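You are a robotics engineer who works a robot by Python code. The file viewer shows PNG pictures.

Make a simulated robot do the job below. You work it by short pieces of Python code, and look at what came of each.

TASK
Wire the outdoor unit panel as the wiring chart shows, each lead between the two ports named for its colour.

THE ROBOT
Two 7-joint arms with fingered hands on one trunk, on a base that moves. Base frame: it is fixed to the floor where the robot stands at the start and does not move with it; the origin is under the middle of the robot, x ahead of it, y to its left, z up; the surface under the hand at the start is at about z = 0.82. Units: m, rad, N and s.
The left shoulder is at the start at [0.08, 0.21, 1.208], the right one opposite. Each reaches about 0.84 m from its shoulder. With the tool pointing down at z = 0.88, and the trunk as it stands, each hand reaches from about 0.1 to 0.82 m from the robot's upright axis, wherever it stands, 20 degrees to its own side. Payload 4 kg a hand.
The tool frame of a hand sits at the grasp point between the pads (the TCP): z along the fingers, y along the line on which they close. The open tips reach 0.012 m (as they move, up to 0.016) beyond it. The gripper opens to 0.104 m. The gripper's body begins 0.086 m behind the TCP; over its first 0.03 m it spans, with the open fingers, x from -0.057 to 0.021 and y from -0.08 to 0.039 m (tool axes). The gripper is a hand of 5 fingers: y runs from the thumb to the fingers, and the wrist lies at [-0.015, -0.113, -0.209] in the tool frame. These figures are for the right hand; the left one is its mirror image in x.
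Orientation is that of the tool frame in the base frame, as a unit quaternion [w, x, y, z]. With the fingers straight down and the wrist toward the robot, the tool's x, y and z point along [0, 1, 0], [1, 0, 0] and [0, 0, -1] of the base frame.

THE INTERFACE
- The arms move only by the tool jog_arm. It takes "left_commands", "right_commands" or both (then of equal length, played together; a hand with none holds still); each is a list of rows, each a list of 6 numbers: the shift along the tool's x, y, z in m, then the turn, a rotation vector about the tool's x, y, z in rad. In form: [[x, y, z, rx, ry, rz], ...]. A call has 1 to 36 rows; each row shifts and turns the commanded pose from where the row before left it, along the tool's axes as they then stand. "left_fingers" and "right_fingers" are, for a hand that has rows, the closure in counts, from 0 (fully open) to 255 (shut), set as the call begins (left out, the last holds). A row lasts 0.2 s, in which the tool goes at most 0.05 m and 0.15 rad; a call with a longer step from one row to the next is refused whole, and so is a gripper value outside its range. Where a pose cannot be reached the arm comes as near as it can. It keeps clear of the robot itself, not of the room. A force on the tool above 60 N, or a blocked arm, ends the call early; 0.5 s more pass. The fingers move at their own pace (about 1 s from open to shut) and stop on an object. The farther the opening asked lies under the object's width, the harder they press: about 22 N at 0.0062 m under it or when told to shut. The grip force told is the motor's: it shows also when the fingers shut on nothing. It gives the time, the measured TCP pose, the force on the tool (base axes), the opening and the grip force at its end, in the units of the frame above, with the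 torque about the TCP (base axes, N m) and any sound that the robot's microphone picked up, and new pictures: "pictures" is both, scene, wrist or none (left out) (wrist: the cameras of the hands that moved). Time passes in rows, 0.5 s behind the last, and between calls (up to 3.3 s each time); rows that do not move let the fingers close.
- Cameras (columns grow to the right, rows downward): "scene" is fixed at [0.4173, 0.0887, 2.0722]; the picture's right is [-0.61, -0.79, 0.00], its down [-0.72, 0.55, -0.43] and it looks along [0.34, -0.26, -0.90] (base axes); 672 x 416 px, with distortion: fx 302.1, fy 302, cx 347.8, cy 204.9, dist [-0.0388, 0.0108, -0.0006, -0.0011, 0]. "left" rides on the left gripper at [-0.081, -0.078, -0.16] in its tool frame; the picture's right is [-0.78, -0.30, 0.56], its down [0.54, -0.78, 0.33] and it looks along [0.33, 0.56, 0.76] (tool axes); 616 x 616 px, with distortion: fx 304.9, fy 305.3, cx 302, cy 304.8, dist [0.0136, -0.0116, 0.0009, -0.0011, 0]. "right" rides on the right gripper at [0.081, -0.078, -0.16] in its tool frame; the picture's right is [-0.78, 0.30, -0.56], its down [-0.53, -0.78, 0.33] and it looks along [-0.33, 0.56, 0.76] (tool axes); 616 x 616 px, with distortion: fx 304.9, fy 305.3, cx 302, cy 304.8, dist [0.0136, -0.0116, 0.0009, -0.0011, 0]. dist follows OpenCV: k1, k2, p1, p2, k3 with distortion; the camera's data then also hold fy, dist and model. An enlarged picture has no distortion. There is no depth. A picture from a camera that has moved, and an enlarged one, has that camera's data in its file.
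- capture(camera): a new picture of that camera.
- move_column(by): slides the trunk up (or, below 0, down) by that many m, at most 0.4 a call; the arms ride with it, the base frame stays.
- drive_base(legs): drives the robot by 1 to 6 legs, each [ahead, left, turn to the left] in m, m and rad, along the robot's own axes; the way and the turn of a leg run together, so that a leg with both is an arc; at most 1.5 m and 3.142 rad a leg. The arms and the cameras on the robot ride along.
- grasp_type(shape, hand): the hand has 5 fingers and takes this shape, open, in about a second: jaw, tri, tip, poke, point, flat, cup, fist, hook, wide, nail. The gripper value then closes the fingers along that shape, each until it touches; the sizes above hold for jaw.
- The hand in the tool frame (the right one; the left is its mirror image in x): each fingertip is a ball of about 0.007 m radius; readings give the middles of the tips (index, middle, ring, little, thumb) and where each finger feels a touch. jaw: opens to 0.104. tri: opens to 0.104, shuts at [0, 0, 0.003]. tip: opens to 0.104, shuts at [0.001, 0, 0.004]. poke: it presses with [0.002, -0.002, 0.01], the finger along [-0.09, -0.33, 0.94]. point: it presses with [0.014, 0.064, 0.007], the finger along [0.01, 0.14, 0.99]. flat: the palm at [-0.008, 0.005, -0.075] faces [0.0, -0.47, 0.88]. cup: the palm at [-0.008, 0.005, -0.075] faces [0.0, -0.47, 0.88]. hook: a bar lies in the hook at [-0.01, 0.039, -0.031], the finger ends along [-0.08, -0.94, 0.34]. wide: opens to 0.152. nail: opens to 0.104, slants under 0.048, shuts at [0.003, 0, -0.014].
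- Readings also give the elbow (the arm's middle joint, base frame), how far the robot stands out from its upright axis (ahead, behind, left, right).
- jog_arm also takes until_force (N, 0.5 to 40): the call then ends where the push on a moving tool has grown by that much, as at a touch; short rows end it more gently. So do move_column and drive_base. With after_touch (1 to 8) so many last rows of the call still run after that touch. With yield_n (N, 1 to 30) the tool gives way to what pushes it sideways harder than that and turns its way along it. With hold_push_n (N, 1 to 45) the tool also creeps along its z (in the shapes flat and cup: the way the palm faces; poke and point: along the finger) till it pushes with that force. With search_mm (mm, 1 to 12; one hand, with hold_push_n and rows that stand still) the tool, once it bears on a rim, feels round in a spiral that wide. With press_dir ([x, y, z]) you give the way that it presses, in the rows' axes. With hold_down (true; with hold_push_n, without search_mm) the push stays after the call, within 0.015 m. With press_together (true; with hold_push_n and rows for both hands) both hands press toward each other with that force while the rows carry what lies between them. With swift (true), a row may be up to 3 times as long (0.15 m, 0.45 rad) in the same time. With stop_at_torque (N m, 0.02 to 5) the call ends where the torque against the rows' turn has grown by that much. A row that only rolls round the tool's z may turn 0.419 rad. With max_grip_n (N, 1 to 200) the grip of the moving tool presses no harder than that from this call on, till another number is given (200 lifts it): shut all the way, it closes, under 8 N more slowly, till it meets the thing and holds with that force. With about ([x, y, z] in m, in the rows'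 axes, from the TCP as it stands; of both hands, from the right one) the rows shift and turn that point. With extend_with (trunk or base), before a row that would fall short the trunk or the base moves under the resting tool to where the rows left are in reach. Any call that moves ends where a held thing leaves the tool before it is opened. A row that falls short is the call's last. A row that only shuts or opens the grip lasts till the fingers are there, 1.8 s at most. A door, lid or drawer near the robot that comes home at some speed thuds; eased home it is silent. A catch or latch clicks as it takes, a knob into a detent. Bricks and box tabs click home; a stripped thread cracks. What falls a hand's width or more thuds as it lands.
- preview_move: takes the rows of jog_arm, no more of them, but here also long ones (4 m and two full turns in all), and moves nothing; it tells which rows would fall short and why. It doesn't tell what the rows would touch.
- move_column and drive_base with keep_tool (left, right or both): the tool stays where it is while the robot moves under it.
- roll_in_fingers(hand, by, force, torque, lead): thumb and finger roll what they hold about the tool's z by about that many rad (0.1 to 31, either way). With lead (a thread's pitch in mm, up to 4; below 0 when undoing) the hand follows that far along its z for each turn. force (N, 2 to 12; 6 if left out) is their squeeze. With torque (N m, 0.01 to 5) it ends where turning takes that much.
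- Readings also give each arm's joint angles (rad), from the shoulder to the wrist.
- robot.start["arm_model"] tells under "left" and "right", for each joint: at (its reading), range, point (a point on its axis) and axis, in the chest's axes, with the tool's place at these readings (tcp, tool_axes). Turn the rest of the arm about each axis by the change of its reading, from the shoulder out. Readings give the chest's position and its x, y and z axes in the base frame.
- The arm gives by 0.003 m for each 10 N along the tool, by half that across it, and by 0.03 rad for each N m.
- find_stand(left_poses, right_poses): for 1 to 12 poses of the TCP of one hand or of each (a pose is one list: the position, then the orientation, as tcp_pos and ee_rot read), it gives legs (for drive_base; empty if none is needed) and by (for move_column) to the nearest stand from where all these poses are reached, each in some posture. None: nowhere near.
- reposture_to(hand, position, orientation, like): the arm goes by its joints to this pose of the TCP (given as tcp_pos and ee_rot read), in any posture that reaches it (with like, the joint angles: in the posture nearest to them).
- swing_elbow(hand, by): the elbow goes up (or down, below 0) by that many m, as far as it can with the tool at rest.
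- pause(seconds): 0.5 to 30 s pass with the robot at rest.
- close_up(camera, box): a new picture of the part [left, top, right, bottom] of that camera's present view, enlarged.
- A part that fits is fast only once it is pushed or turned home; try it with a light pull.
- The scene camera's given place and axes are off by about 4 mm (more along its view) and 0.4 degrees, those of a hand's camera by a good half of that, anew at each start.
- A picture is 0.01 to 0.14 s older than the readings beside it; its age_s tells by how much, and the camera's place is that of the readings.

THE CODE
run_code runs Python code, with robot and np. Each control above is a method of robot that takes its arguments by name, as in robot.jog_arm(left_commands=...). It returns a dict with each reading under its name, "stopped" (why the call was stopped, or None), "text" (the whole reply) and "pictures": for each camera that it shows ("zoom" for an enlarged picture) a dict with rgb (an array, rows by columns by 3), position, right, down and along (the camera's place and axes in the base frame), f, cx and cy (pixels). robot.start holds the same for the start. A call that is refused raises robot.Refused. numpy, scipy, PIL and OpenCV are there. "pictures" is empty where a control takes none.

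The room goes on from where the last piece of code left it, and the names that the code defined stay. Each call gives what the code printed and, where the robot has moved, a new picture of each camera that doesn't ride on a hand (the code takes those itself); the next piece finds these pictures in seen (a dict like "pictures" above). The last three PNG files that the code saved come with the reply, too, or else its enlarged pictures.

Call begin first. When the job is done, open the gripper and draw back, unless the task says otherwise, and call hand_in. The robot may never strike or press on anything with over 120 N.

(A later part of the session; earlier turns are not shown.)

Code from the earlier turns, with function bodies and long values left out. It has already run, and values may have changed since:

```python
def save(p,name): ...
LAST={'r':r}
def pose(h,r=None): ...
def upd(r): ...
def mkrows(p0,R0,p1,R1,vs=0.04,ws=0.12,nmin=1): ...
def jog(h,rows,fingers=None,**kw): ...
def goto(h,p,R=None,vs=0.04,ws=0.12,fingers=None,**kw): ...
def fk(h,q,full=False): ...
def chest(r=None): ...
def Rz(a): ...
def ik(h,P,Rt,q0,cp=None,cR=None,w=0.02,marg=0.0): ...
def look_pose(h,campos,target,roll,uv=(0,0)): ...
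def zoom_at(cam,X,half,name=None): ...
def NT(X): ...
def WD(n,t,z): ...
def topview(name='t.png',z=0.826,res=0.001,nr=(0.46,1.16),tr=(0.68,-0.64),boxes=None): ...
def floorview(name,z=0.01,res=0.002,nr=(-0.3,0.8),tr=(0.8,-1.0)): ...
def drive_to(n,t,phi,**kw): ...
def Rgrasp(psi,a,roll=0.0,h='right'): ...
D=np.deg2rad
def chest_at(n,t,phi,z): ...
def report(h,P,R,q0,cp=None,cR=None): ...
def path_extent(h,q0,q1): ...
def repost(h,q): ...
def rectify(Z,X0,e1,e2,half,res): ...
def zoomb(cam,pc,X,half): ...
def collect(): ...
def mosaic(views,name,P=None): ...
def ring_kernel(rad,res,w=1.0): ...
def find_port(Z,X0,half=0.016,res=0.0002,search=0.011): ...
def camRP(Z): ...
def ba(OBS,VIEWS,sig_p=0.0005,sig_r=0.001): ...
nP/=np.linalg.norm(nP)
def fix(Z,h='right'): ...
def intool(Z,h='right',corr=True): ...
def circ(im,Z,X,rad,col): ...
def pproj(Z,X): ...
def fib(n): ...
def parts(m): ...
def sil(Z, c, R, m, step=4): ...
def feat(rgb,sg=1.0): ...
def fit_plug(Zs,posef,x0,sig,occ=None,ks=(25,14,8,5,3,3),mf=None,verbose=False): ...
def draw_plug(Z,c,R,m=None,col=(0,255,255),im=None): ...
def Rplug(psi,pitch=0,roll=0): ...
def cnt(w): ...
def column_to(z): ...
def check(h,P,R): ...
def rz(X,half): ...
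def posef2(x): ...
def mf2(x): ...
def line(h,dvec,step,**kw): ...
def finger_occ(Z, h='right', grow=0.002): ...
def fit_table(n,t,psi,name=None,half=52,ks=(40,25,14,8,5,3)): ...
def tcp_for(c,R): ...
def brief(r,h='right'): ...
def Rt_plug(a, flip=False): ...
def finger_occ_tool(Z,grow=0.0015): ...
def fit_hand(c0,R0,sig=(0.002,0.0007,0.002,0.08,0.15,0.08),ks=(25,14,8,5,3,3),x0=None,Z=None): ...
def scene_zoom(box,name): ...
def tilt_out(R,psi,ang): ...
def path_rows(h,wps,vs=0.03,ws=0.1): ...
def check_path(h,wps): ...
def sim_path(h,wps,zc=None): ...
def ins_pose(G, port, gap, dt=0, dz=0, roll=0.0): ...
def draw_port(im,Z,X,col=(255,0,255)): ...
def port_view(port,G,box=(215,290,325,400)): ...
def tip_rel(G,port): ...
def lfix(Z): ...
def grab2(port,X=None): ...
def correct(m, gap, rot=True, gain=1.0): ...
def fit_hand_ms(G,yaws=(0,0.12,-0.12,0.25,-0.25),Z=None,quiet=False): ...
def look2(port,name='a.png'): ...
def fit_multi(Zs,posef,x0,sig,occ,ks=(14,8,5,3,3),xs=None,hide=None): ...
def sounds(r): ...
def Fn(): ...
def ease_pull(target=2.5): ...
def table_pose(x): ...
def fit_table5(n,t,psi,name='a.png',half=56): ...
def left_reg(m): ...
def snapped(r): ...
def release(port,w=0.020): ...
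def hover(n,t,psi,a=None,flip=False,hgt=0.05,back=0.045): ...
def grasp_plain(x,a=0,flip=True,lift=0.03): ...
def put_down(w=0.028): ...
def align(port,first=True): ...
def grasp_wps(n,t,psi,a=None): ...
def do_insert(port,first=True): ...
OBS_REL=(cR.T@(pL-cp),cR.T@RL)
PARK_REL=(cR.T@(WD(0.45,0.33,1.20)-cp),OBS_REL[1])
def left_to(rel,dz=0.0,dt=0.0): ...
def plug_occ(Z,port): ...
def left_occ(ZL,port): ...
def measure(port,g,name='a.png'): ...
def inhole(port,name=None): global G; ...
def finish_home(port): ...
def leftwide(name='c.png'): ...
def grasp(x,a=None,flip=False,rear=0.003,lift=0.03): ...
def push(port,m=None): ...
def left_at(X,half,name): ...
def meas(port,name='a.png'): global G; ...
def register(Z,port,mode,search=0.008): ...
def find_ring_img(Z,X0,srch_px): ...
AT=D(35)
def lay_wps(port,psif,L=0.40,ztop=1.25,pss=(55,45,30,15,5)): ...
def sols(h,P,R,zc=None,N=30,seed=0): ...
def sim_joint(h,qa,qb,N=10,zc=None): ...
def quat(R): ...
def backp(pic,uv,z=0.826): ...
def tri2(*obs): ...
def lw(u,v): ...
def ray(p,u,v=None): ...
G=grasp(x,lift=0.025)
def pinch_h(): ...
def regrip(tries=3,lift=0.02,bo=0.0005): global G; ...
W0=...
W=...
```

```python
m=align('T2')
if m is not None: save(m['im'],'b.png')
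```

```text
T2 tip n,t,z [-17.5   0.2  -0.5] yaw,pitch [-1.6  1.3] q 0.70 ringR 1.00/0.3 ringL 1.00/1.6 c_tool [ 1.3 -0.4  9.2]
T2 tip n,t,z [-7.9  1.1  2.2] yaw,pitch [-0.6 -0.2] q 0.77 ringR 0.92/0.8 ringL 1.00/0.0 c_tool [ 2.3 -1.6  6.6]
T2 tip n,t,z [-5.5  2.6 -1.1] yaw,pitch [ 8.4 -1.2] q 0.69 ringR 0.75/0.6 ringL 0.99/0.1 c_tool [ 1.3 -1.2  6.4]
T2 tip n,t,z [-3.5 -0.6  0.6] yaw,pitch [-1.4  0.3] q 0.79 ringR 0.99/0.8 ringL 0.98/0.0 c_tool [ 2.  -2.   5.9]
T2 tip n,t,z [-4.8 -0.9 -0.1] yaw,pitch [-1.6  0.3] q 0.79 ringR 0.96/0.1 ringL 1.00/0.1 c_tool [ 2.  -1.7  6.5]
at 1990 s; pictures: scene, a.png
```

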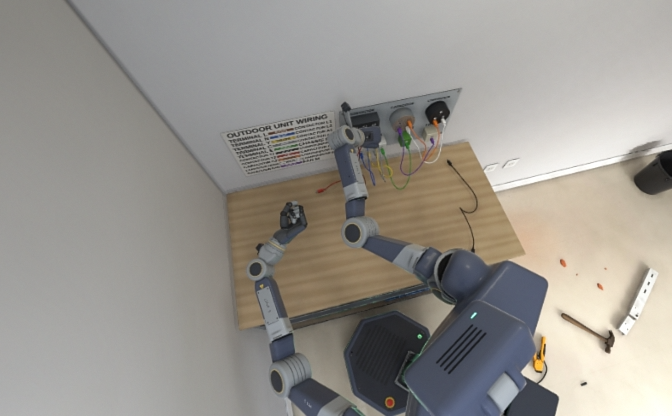

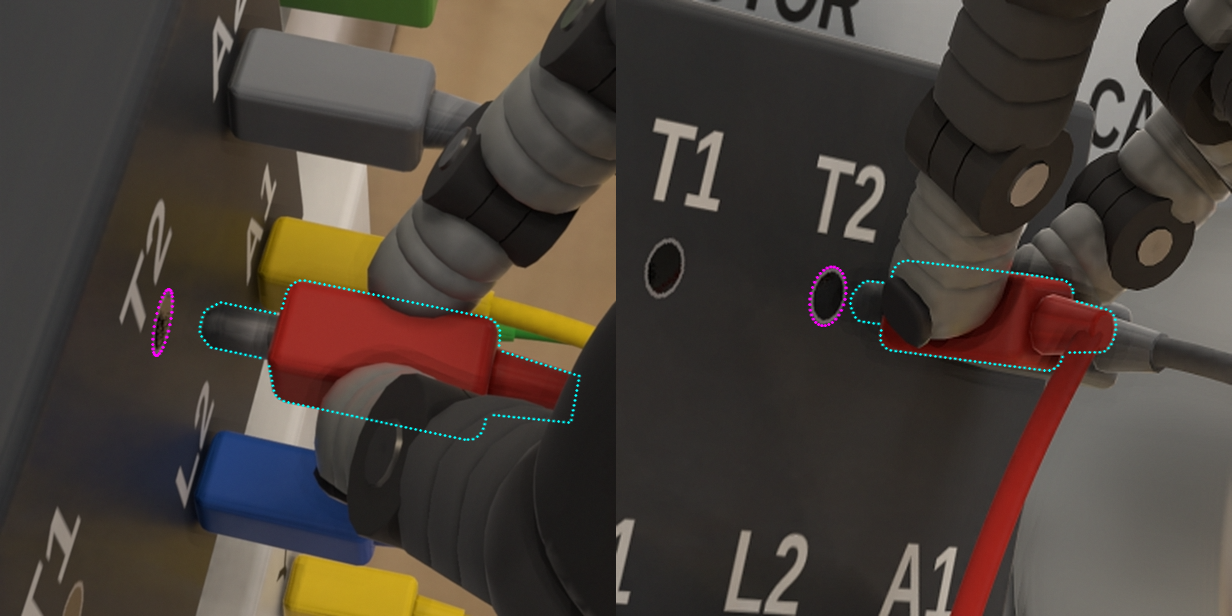

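```python
m=meas('T2')
for i in range(3):
    if not m['ok'] or (np.abs(m['tip'][1:]).max()<0.0006 and np.abs(m['ang']).max()<D(2.2)): break
    correct(m,0.0045,gain=0.8); upd(robot.pause(seconds=0.7)); m=meas('T2')
save(m['im'],'b.png')
if m['ok'] and np.abs(m['tip'][1:]).max()<0.0008:
    ok=push('T2',m); print(ok)
    if ok: release('T2',w=0.018)
```

```text
T2 tip n,t,z [-4.8 -0.9 -0.1] yaw,pitch [-1.6  0.2] q 0.81 ringR 0.96/0.1 ringL 1.00/0.1 c_tool [ 2.  -1.7  6.5]
T2 tip n,t,z [-3.9 -0.2  0.3] yaw,pitch [-0.8  0.2] q 0.81 ringR 0.97/1.7 ringL 0.97/0.1 c_tool [ 2.2 -1.8  6.3]
 depth 1.8 lat 1.0 0.7 yaw,pitch,roll [-3.  -1.1  1.1] q 0.80 F [-1.2  1.2 -0.4] gf 22.3 []
 depth 1.6 lat -0.8 1.4 yaw,pitch,roll [ 1.5 -0.8  1.4] q 0.83 F [-3.5  0.7 -0.5] gf 22.0 []
 depth 2.5 lat -0.4 0.5 yaw,pitch,roll [1.6 0.2 1.1] q 0.84 F [-4.2 -0.5 -0.2] gf 21.9 []
 depth 3.5 lat 1.4 1.7 yaw,pitch,roll [4.7 3.5 0.8] q 0.66 F [-8.2 -1.6  0.6] gf 22.5 []
 depth 5.6 lat 0.5 2.1 yaw,pitch,roll [2.  0.4 0. ] q 0.66 F [-7.7 -1.2  1. ] gf 21.7 []
 depth 4.5 lat 0.8 1.2 yaw,pitch,roll [ 0.3 -4.5  0. ] q 0.85 F [-11.8  -1.4  -0.1] gf 21.9 []
 SNAP [-11.2  -1.    0.1]
 home F [-11.5  -1.9   0.2]
True
pull F [ 2.1 -1.6  0.5] steps 2 tcp [ 1.0733 -0.0109  1.1256]
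tcp [ 1.0738 -0.011   1.1255] F [-0.7 -0.3 -0.5] w 0.0178 gf 0.0 tips [0.0002, 0.0153, 0.0039] [0.0006, -0.0166, 0.0039] touch None []
pulled back mm 4.0 []
at 2011 s; pictures: scene, b.png, a.png
```

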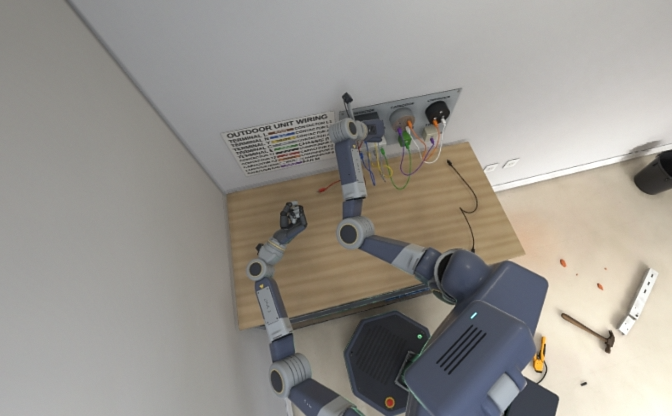

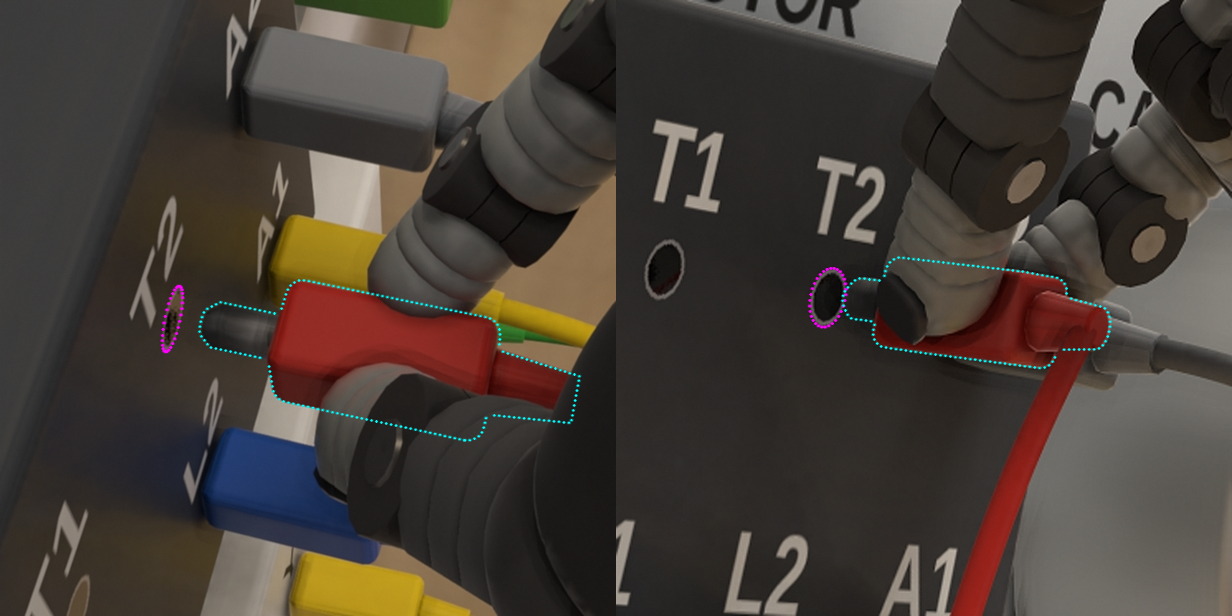

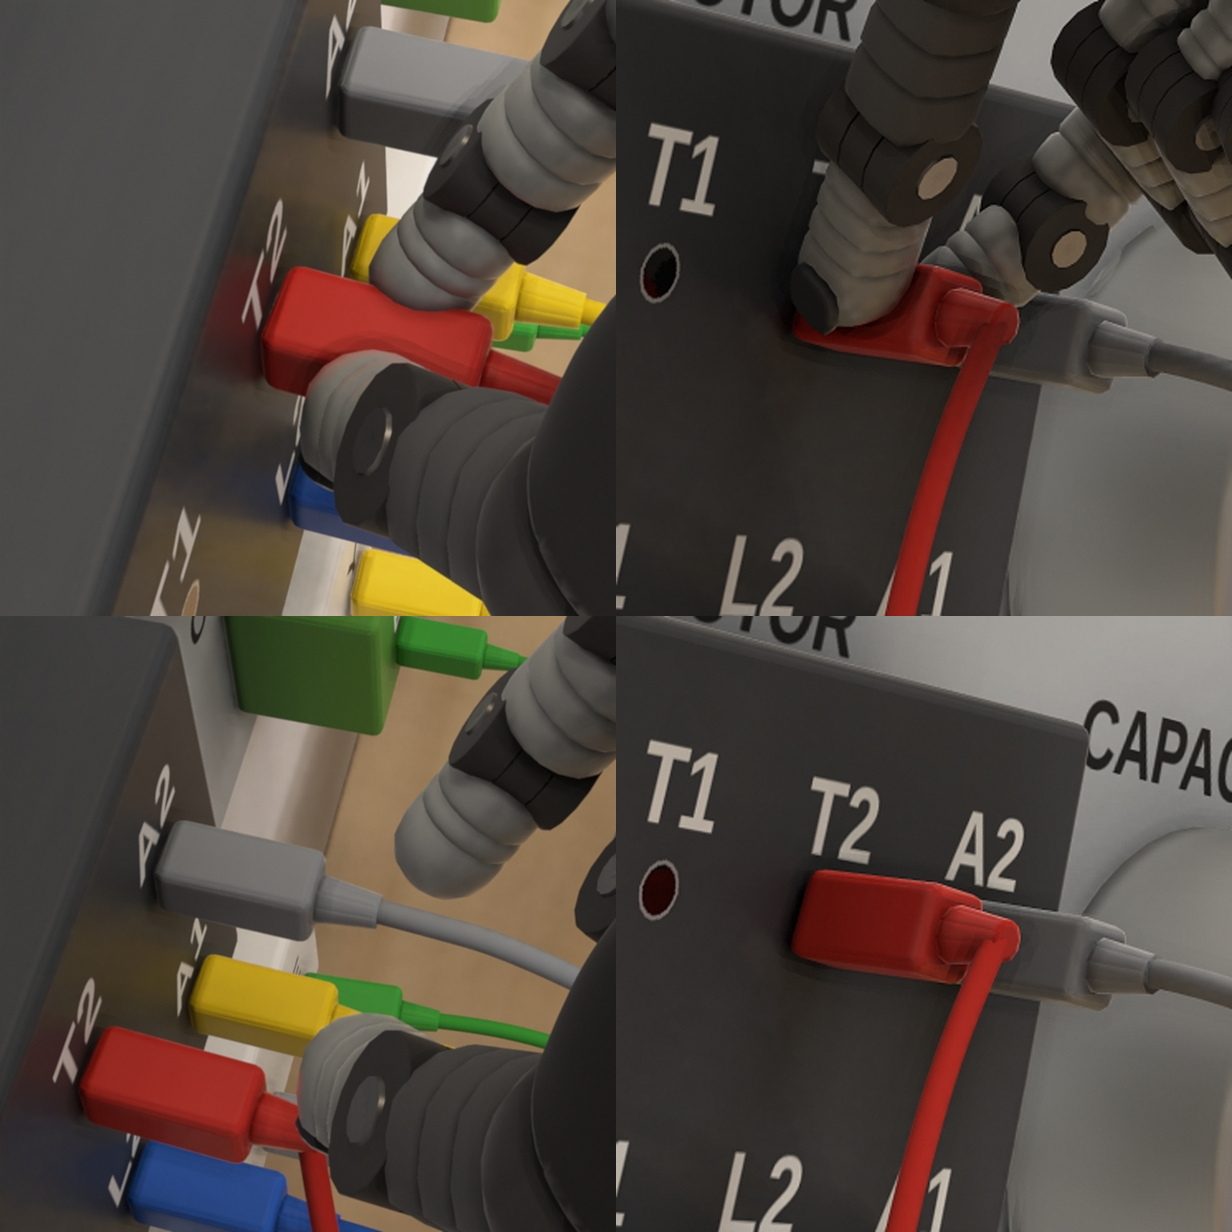

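```python
r=goto('right',WD(0.97,0.03,1.24),Rgrasp(D(10),D(35)),vs=0.025)
left_to(PARK_REL)
r=goto('right',WD(0.90,0.30,1.12),Rgrasp(D(70),D(25)))
r=goto('right',WD(0.90,0.32,0.95),Rgrasp(D(85),D(20))); print(r['right_joint angles'],chest()[0][2])
pc=robot.capture(camera='right')['pictures']['right']; save(pc,'b.png')
Zs=robot.close_up(camera='scene',box=[300,130,380,210])['pictures']['zoom']; save(Zs,'a.png')
```

```text
left at [0.447 0.332 1.246] elbow [0.03 0.35 1.03] [1.386, 0.534, -1.388, 2.035, -0.906, 1.246, -0.298]
goto err 0.0041 0.008
[-0.454, 0.915, 1.091, 1.168, -0.74, -0.944, 0.485] 1.2901
at 2022 s; pictures: scene, b.png, a.png
```

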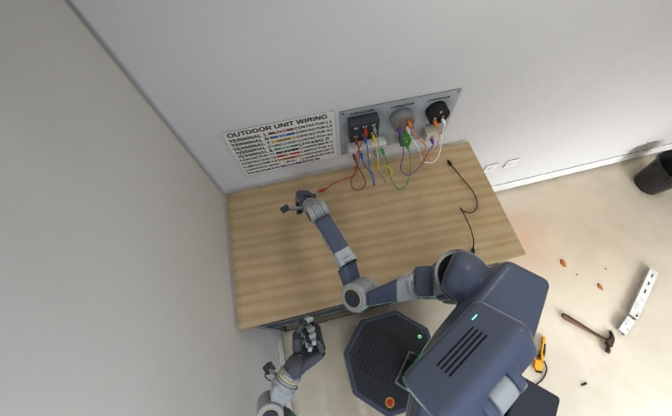

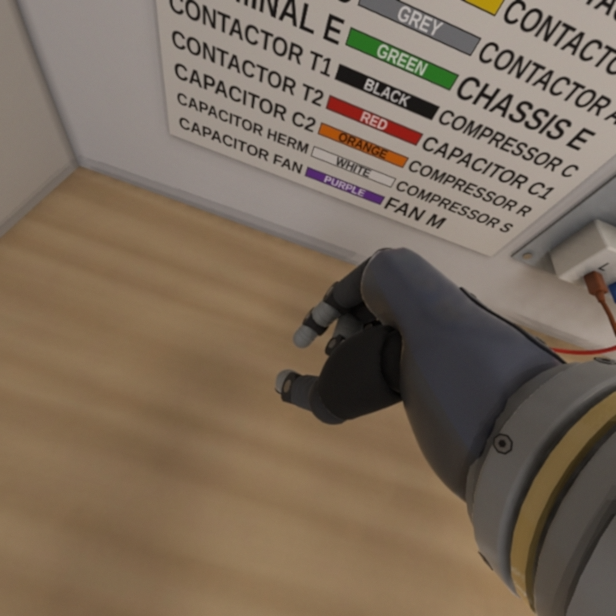

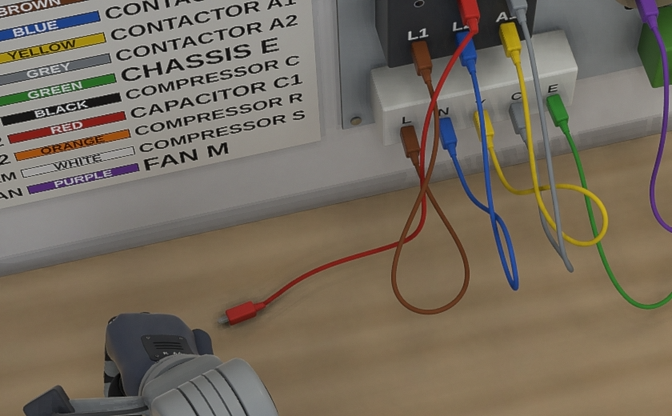

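```python
a_=backp(Zs,(222,321)); b_=backp(Zs,(241,314)); c_=backp(Zs,(265,304)); ps=np.arctan2(*(a_-c_)[[1,0]]); print(b_,np.rad2deg(ps))
AT=D(27)
r=upd(robot.move_column(by=1.25-chest()[0][2],keep_tool='right'))
sim_path('right',grasp_wps(b_[0],b_[1],ps))
r=goto('right',WD(b_[0]-0.02,b_[1]+0.05,.92),Rgrasp(ps,AT))
r=hover(b_[0]+.003,b_[1]+.002,ps,back=0.02,hgt=0.05)
x,im=fit_table5(b_[0]+.003,b_[1]+.002,ps,'b.png'); print(x)
save(robot.capture(camera='right')['pictures']['right'],'c.png')
save(robot.close_up(camera='scene',box=[300,130,380,210])['pictures']['zoom'],'a.png')
```

```text
[1.0206 0.2014 0.826 ] 100.24365675217751
[ 0.27  1.05  1.17  0.73 -0.24 -0.99 -0.44] 0.0 0.0 [0.64 0.09 1.1 ] [0.94 0.03 1.06]
[ 0.27  1.01  1.18  0.54 -0.24 -0.78 -0.41] 0.0 0.0 [0.64 0.09 1.09] [0.93 0.07 1.01]
goto err 0.0046 0.002
q [0.223, 1.028, 1.117, 0.744, -0.216, -0.967, -0.37] elbow [0.63 0.1  1.09]
flat fit [1.0277 0.2029] 98.5 q 0.95 | free [1.0276 0.2029] [98.6 -0.  -1.8] q 0.95
[1.0277 0.2029 1.7183]
at 2027 s; pictures: scene, b.png, c.png, a.png
```

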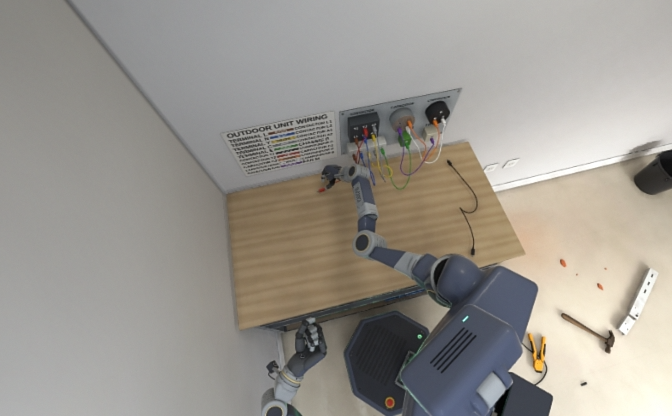

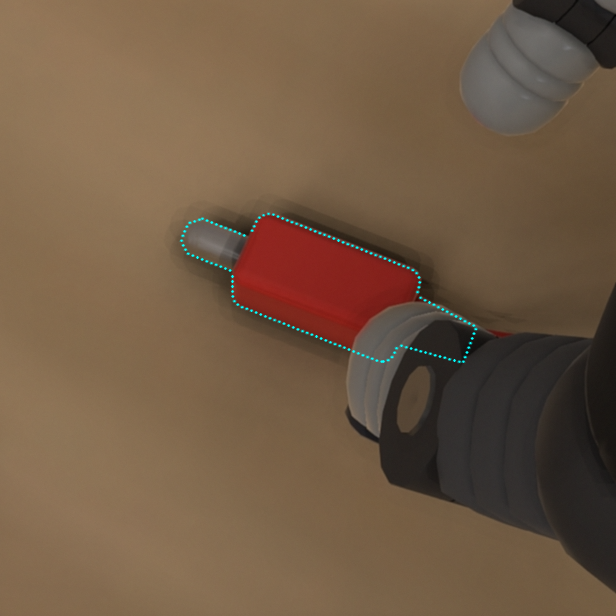

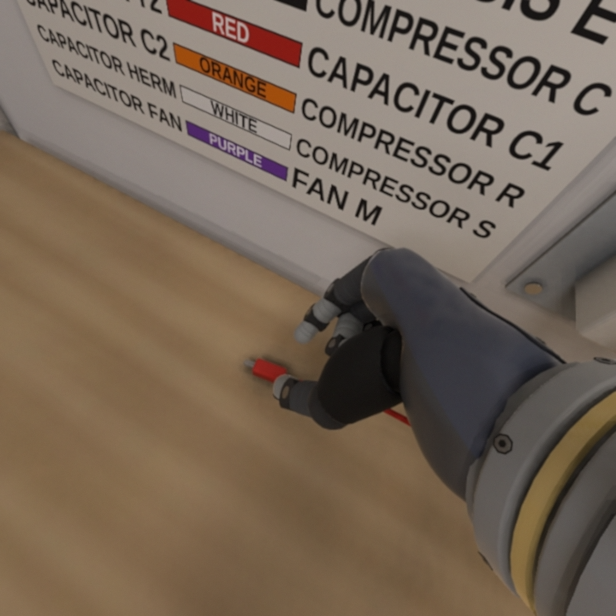

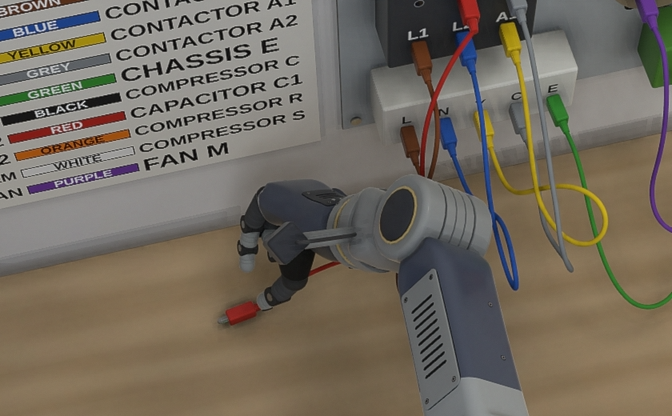

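```python
G=grasp(x,lift=0.025); print(G is not None)
if G is not None: print(pinch_h())
save(robot.close_up(camera='scene',box=[300,130,380,210])['pictures']['zoom'],'b.png')
```

```text
STOPPED: stopped in row 7 (right hand): the force on the tool changed by as much as was asked; the commanded pose now lies on the row's line, as far along as the tool got
tcp [1.0287 0.1976 0.8332] F [0.5 0.2 0.8] w 0.0255 gf 0.1 tips [0.0008, 0.019, 0.0045] [0.0001, -0.0209, 0.0029] touch [None, None, None, None, [-0.0045, -0.0231, 0.0113]] []
before closing: ahead of pinch 2.9 side -1.5 dpsi -0.5 q 0.88
tcp [1.0288 0.1992 0.8569] F [-0.3  0.3  0. ] w 0.0001 gf 10.2 tips [0.0013, 0.0103, 0.0052] [-0.0031, -0.0111, 0.0044] touch [[0.0005, 0.0072, 0.0053], None, None, None, [-0.0015, -0.0058, 0.0053]] []
hand: c [-1.7  1.3  9.4] roll,pitch(dn),yaw [-3.8  1.8 10.8] q 0.78
True
(2.0, 1.3)
at 2036 s; pictures: scene, a.png, b.png
```

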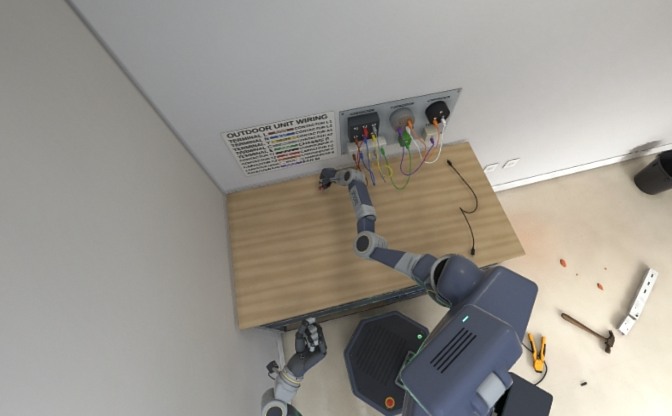

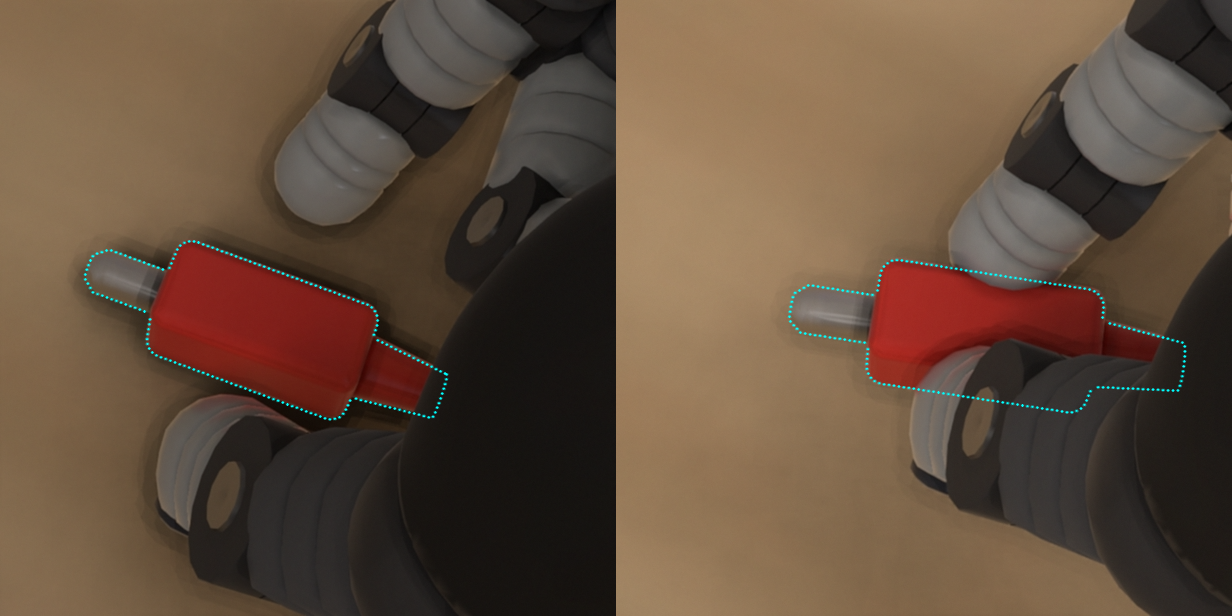

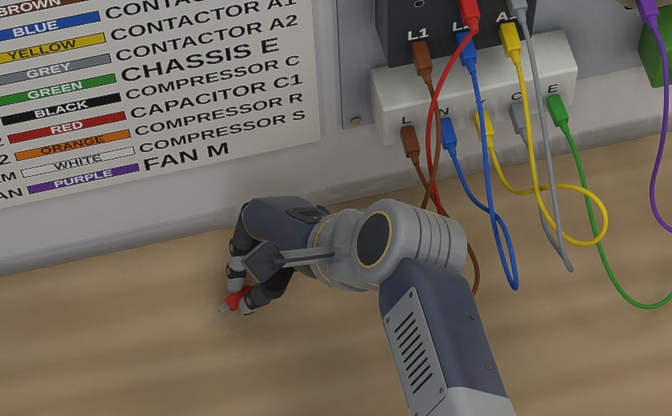

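```python
put_p,put_R=pose('right')
r=goto('right',[put_p[0],put_p[1],0.837],put_R,vs=0.01); r=line('right',[0,0,-0.008],0.001,until_force=2.0); r=line('right',[0,0,0.0008],0.001)
r=jog('right',[[0]*6]*4,fingers=cnt(0.028)); r=line('right',[0,0,0.02],0.006)
r=hover(x[0],x[1],x[2],back=0.02,hgt=0.045)
x,im=fit_table5(x[0],x[1],x[2],'b.png'); print(x)
BACKOFF=0.0009
G=grasp(x,lift=0.025,rear=0.004); print(G is not None)
if G is not None: print(pinch_h())
```

```text
STOPPED: stopped in row 7 (right hand): the force on the tool changed by as much as was asked; the commanded pose now lies on the row's line, as far along as the tool got
q [0.239, 1.014, 1.08, 0.719, -0.201, -0.925, -0.33] elbow [0.63 0.1  1.08]
flat fit [1.0296 0.1969] 101.2 q 0.93 | free [1.0295 0.1968] [101.5  -0.1  -3.3] q 0.90
[1.0296 0.1969 1.7658]
STOPPED: stopped in row 7 (right hand): the force on the tool changed by as much as was asked; the commanded pose now lies on the row's line, as far along as the tool got
tcp [1.0312 0.192  0.8327] F [-0.1 -0.5  0. ] w 0.0271 gf 0.2 tips [-0.0005, 0.0183, 0.0043] [-0.0003, -0.0217, 0.0021] touch None []
before closing: ahead of pinch 2.3 side 0.1 dpsi -0.4 q 0.98
tcp [1.031  0.1918 0.8584] F [-0.3  0.5  0.1] w 0.0027 gf 22.5 tips [0.0025, 0.0092, 0.0048] [-0.0029, -0.0092, 0.0028] touch [[0.0007, 0.007, 0.004], None, None, None, [-0.0014, -0.0045, 0.0029]] []
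hand: c [-0.7  2.1 10. ] roll,pitch(dn),yaw [-3.3  1.6 12.2] q 0.82
True
(2.6, 2.2)
at 2052 s; pictures: scene, b.png, a.png
```

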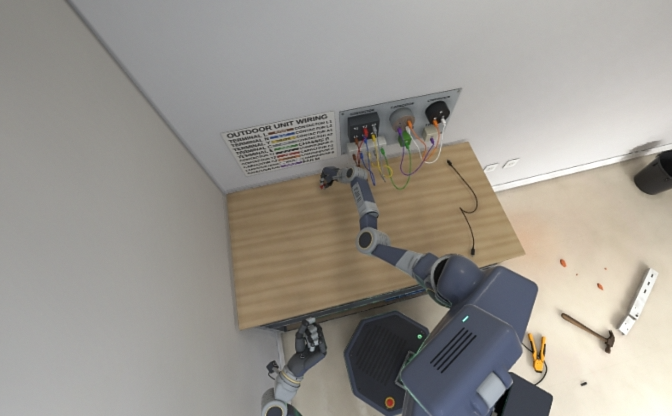

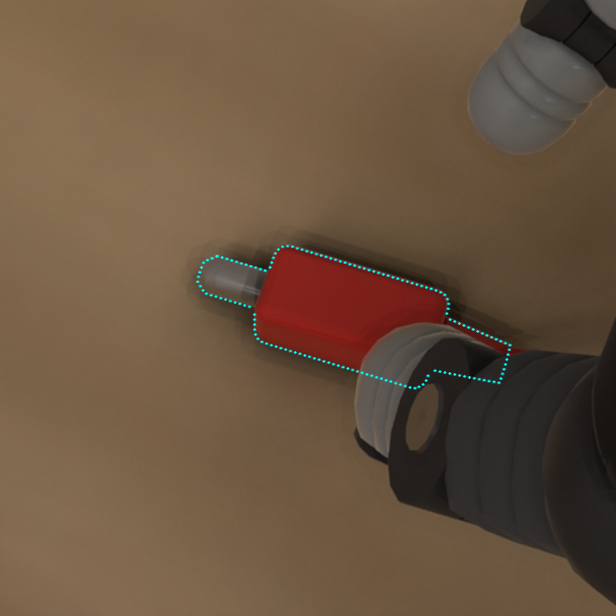

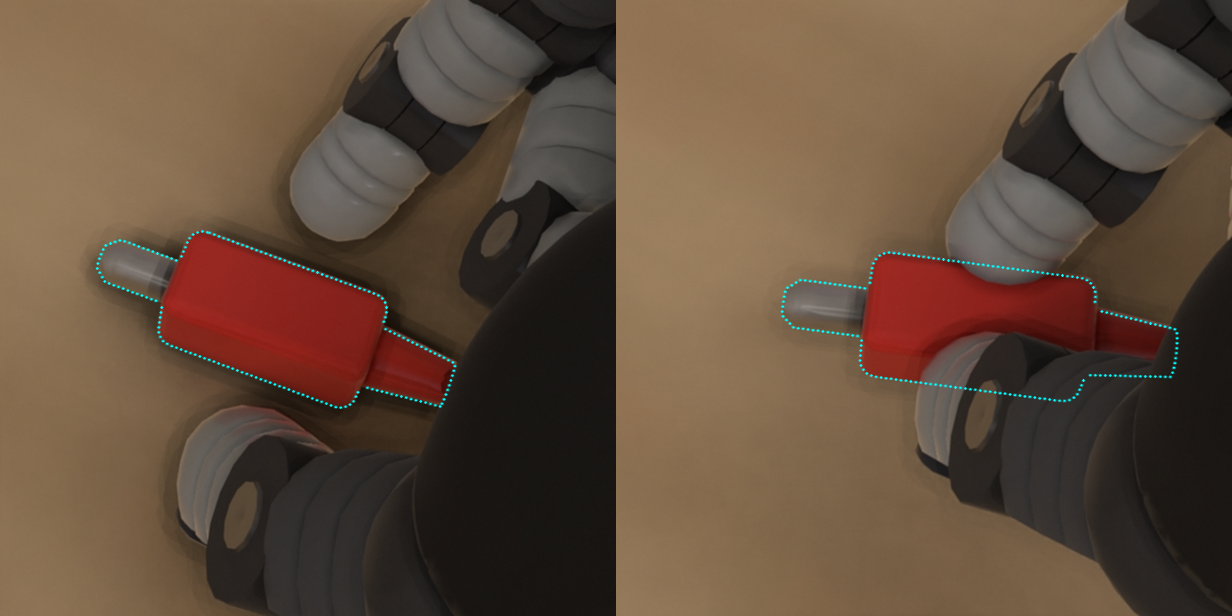

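```python
W=[(WD(1.0,.22,.95),Rgrasp(D(85),AT)),(WD(.94,.20,1.10),Rgrasp(D(55),AT)),(WD(.89,.10,1.23),Rgrasp(D(25),AT)),(WD(.89,-.07,1.27),Rgrasp(D(5),AT)),(WD(.95,-.155,1.22),Rgrasp(D(-3),AT)),(WD(1.02,-.158,1.125),Rgrasp(D(-5),AT))]
r=jog('right',path_rows('right',W[:1],0.012,0.08),until_force=3); brief(r)
r=upd(robot.move_column(by=1.37-chest()[0][2],keep_tool='right')); print(chest()[0][2],r['right_joint angles'])
sim_path('right',W[1:])
if check_path('right',W[1:]):
    r=jog('right',path_rows('right',W[1:4],0.015,0.1),until_force=3); brief(r); print(r['right_joint angles'],NT(r['right_elbow']).round(2))
    g,im,qq=fit_hand_ms(G); save(robot.capture(camera='right')['pictures']['right'],'b.png')
    scene_zoom([330,90,440,200],'c.png')
```

```text
tcp [0.9995 0.219  0.9511] F [-0.6 -0.4 -0.1] w 0.0023 gf 21.9 tips [0.0025, 0.0092, 0.0048] [-0.0019, -0.0094, 0.003] touch [[0.0018, 0.0068, 0.0041], None, None, None, [-0.0011, -0.0045, 0.0035]] []
1.3701 [0.0, 0.876, 1.119, 0.838, -0.326, -0.703, 0.051]
[-0.42  0.95  1.11  1.41 -0.95 -1.06  0.83] 0.0 0.0 [0.5  0.18 1.19] [0.78 0.18 1.28]
[-0.45  1.14  0.95  1.65 -1.43 -1.45  1.09] 0.0 0.0 [0.5  0.21 1.23] [0.74 0.16 1.41]
[-0.14  1.26  0.95  1.73 -1.54 -1.46  0.98] 0.0 0.0 [0.59 0.18 1.27] [0.77 0.03 1.45]
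[ 0.13  1.23  1.05  1.48 -1.47 -1.31  1.13] 0.0 0.0 [0.64 0.13 1.26] [ 0.85 -0.04  1.4 ]
[ 0.29  1.14  1.07  1.08 -1.47 -1.17  1.48] 0.0 0.0 [0.66 0.09 1.24] [ 0.92 -0.04  1.3 ]
tcp [ 0.8881 -0.0707  1.2698] F [-0.2  0.4 -0.6] w 0.0025 gf 22.0 tips [0.0025, 0.0092, 0.0048] [-0.0038, -0.0091, 0.003] touch [[0.0013, 0.0081, 0.0039], None, None, None, [-0.0034, -0.0049, 0.0025]] []
[-0.185, 1.309, 1.014, 1.744, -1.588, -1.4, 0.965] [0.58 0.19 1.28]
hand: c [-1.5  2.8 10.6] roll,pitch(dn),yaw [-4.4 -1.  19.2] q 0.91
at 2081 s; pictures: scene, b.png, c.png
```

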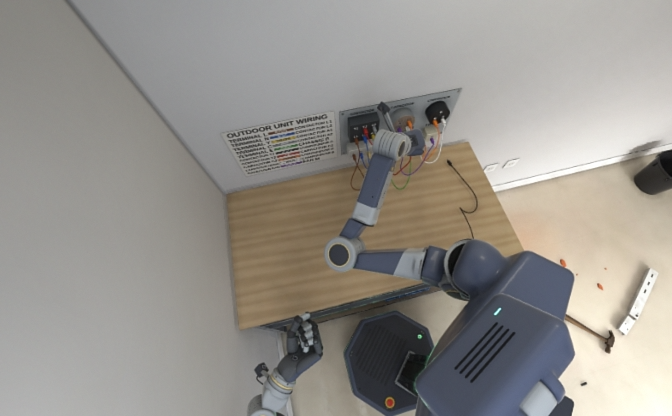

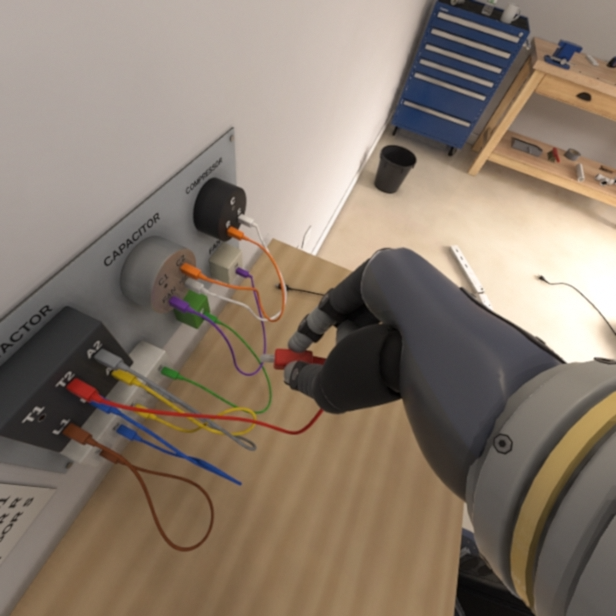

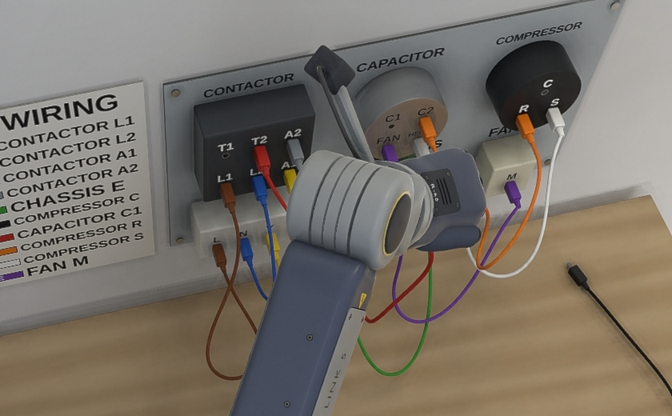

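```python
G=g
for i in range(3):
    r=line('right',(1 if i%2==0 else -1)*nP*0.01,0.002); r=upd(robot.pause(seconds=1.0)); print(r['right_fingertips'][0],r['right_fingertips'][4],r['right_gripper_force'])
    G,im,qq=fit_hand_ms(G)
save(im,'a.png')
```

```text
[0.0013, 0.0104, 0.0046] [0.0004, -0.0094, 0.0036] 21.6
hand: c [ 0.9  2.3 10.3] roll,pitch(dn),yaw [-0.6 -3.5  5. ] q 0.96
[0.0012, 0.0091, 0.0043] [-0.0079, -0.0094, 0.0012] 22.0
hand: c [ 13.6 -10.8 -20.9] roll,pitch(dn),yaw [ 36.5 -11.3  38.9] q 0.33
[0.0021, 0.0095, 0.0036] [-0.0053, -0.0101, 0.0021] 22.2
hand: c [ 2.8 -1.6  0.4] roll,pitch(dn),yaw [ 18.9 -12.4  31.4] q 0.45
at 2090 s; pictures: scene, a.png
```

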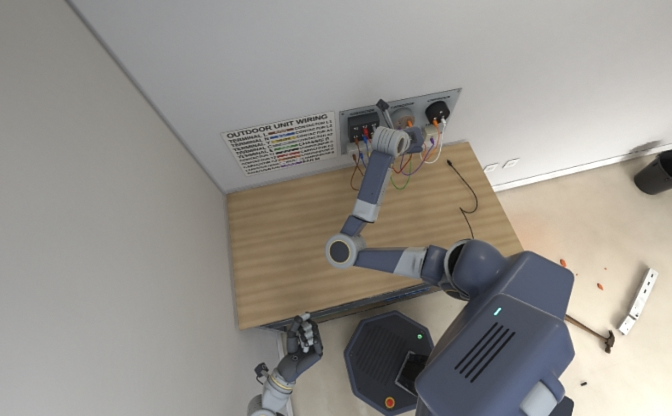

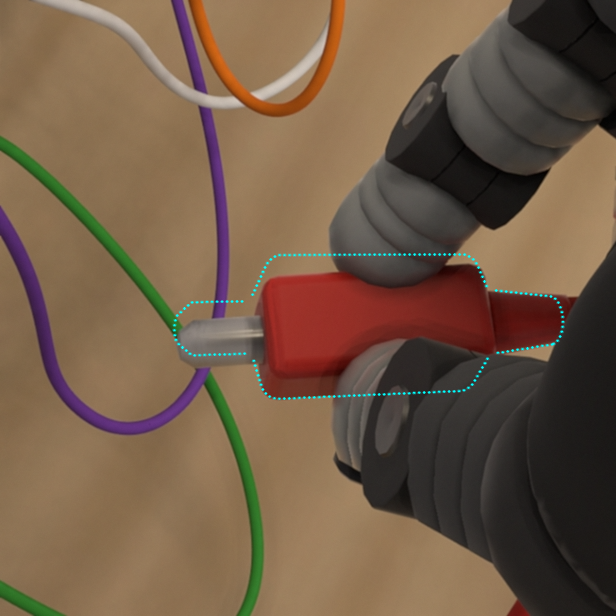

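```python
def sway(n=6,**kw):
    out=[]
    for i in range(n):
        r=line('right',(1 if i%2==0 else -1)*nP*0.003,0.001,**(kw if i==0 else {}))
        out.append((r['right_fingertips'][0][0],r['right_fingertips'][4][0],round(r['right_fingertips'][0][1]-r['right_fingertips'][4][1],4),r['right_gripper_force']))
    print(out)
sway(6,max_grip_n=16)
G,im,qq=fit_hand_ms(g); save(im,'a.png')
```

```text
[(0.0021, -0.0052, 0.02, 15.6), (0.0006, 0.0017, 0.0204, 16.2), (0.0006, -0.0009, 0.0209, 16.0), (0.0002, -0.002, 0.0226, 16.3), (0.0004, -0.0031, 0.02, 16.0), (0.0009, -0.0056, 0.0193, 16.2)]
hand: c [-2.1  1.6 10.5] roll,pitch(dn),yaw [-5.5 -5.2 20.2] q 0.93
at 2099 s; pictures: scene, a.png
```

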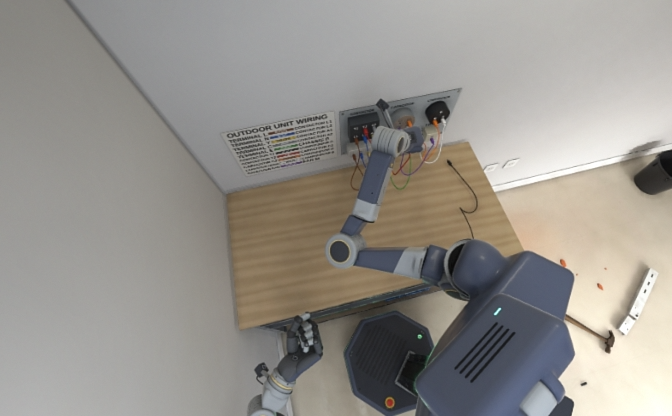

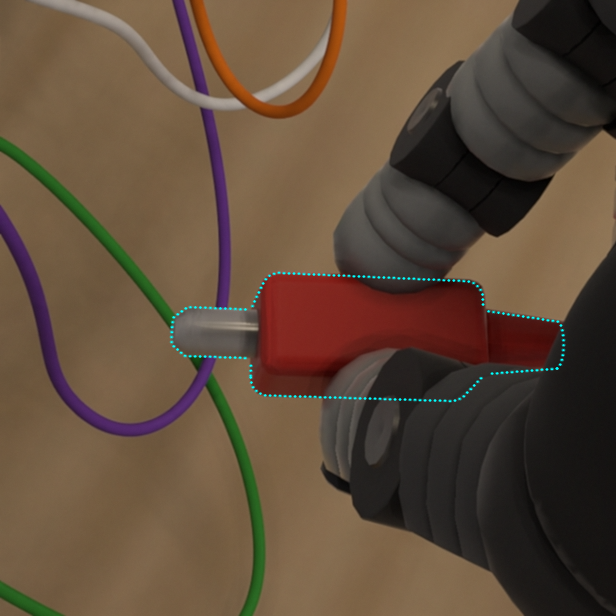

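```python
sway(8,max_grip_n=10)
G,im,qq=fit_hand_ms(g); save(im,'a.png'); print(pinch_h())
```

```text
[(0.0012, 0.0024, 0.0227, 9.9), (0.0012, -0.0003, 0.0222, 9.9), (0.0011, -0.0021, 0.0235, 9.8), (0.001, -0.0026, 0.0204, 9.6), (0.001, -0.0026, 0.0204, 10.4), (0.001, -0.0026, 0.0204, 9.7), (0.0017, -0.0047, 0.0213, 9.9), (0.0006, -0.0032, 0.0206, 10.0)]
hand: c [-0.7  1.9 10.6] roll,pitch(dn),yaw [-1.4 -6.1 12.2] q 0.93
(4.2, 2.9)
at 2108 s; pictures: scene, a.png
```

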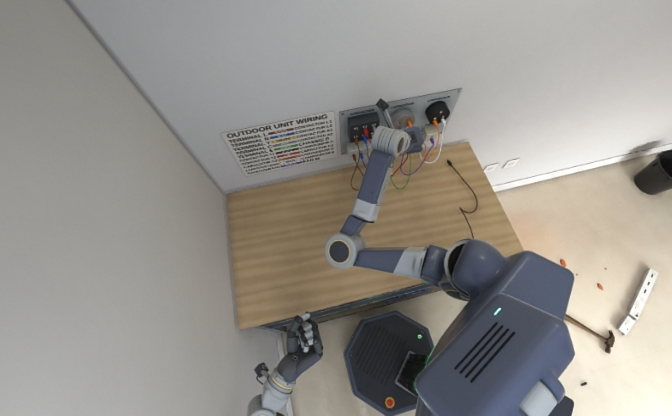

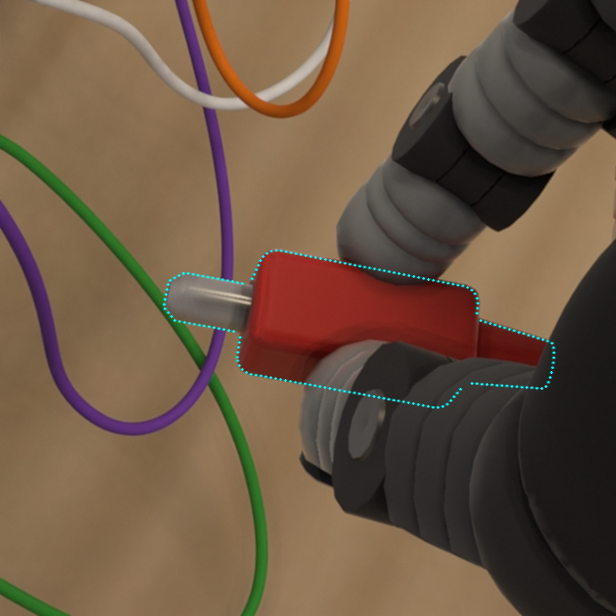

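```python
Wb=[(WD(.89,.10,1.23),Rgrasp(D(25),AT)),(WD(.94,.20,1.10),Rgrasp(D(55),AT)),(WD(1.0,.215,.95),Rgrasp(D(82),AT))]
r=jog('right',path_rows('right',Wb,0.025,0.14),max_grip_n=14); brief(r)
r=upd(robot.move_column(by=1.26-chest()[0][2],keep_tool='right')); print(chest()[0][2],r['right_joint angles'])
r=goto('right',WD(1.015,.205,.86),Rgrasp(D(82),AT),vs=0.02); brief(r)
save(rz(pose('right')[0],70),'a.png')
put_down(0.028)
r=jog('right',[[0]*6],max_grip_n=200)
save(robot.close_up(camera='scene',box=[300,130,380,210])['pictures']['zoom'],'b.png')
```

```text
tcp [1.0006 0.2145 0.9475] F [ 0.3 -0.6  0. ] w 0.003 gf 13.4 tips [0.0029, 0.0109, 0.0047] [-0.0005, -0.0098, 0.0029] touch [[0.0029, 0.0068, 0.0038], None, None, None, [0.0012, -0.0053, 0.0038]] []
1.2592 [-0.089, 0.995, 1.093, 1.1, -0.476, -0.97, 0.168]
tcp [1.0153 0.2043 0.8599] F [ 1.1 -0.3 -0.9] w 0.003 gf 13.9 tips [0.0029, 0.0109, 0.0047] [-0.0005, -0.0098, 0.0029] touch [[0.0028, 0.0076, 0.004], None, None, None, [0.002, -0.0048, 0.0035]] []
STOPPED: stopped in row 7 (right hand): the force on the tool changed by as much as was asked; the commanded pose now lies on the row's line, as far along as the tool got
tcp [1.0159 0.2041 0.8335] F [-0.3  0.5  0.7] w 0.0028 gf 14.4 tips [0.0031, 0.0104, 0.0047] [-0.0029, -0.0091, 0.0034] touch [[0.0019, 0.0071, 0.0033], None, None, None, [-0.0032, -0.0049, 0.0031]] []
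at 2124 s; pictures: scene, a.png, b.png
```

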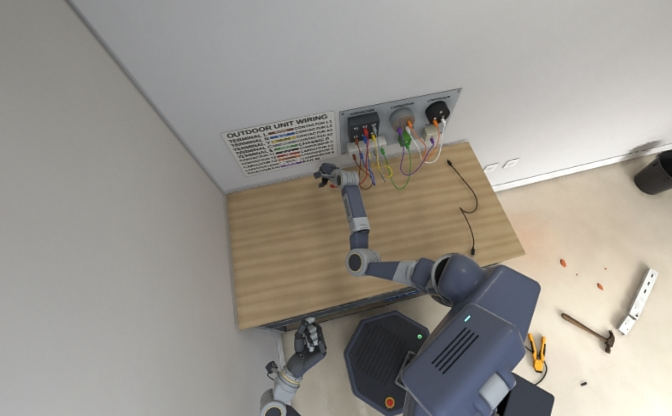

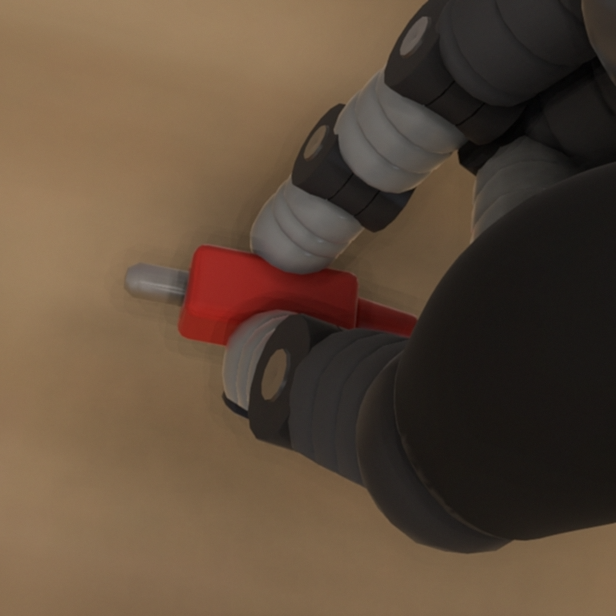

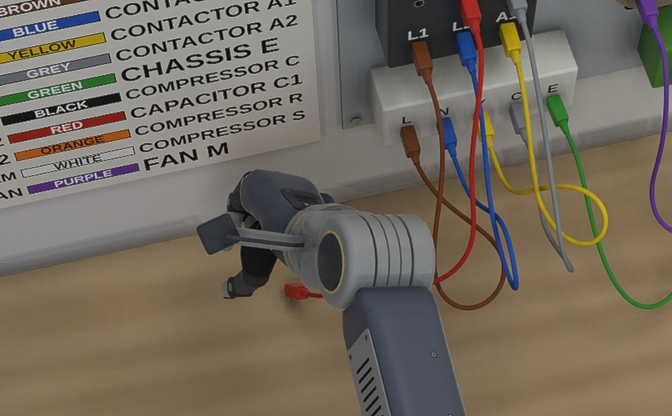

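```python
p,R=pose('right')
r=goto('right',WD(1.0,.30,.97),R,vs=0.015)
r=goto('right',WD(.90,.33,.99),Rgrasp(D(40),D(25)),vs=0.02); print(r['right_joint angles'])
pc=robot.capture(camera='right')['pictures']['right']; save(pc,'a.png')
Zs=robot.close_up(camera='scene',box=[300,130,380,210])['pictures']['zoom']; save(Zs,'b.png')
```

```text
[-0.471, 1.087, 0.881, 0.932, -1.388, -1.299, 1.641]
at 2128 s; pictures: scene, a.png, b.png
```

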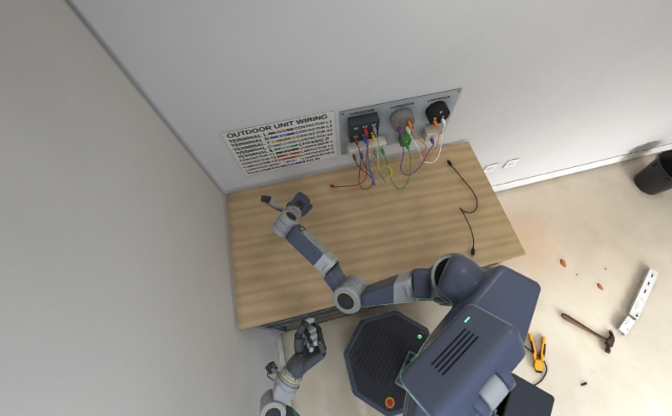

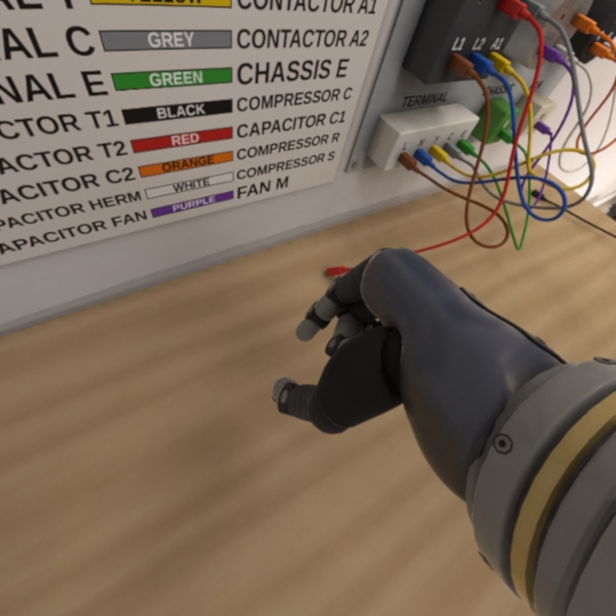

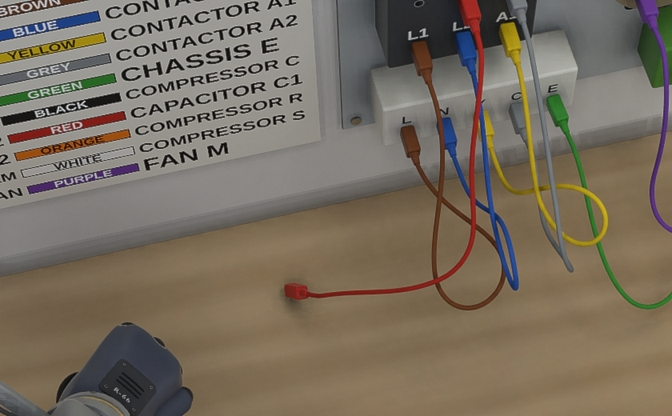

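```python
r=goto('right',WD(.90,.25,.93),Rgrasp(D(30),D(25)),vs=0.02); print(r['right_joint angles'])
pc=robot.capture(camera='right')['pictures']['right']; save(pc,'a.png')
Xp=WD(1.025,.145,.84)
Zr=rz(Xp,50); save(Zr,'b.png')
Zs2=robot.close_up(camera='scene',box=[322,176,352,196])['pictures']['zoom']; save(Zs2,'c.png')
```

```text
[-0.482, 0.915, 0.96, 1.065, -1.37, -1.272, 1.733]
at 2130 s; pictures: scene, a.png, b.png, c.png
```

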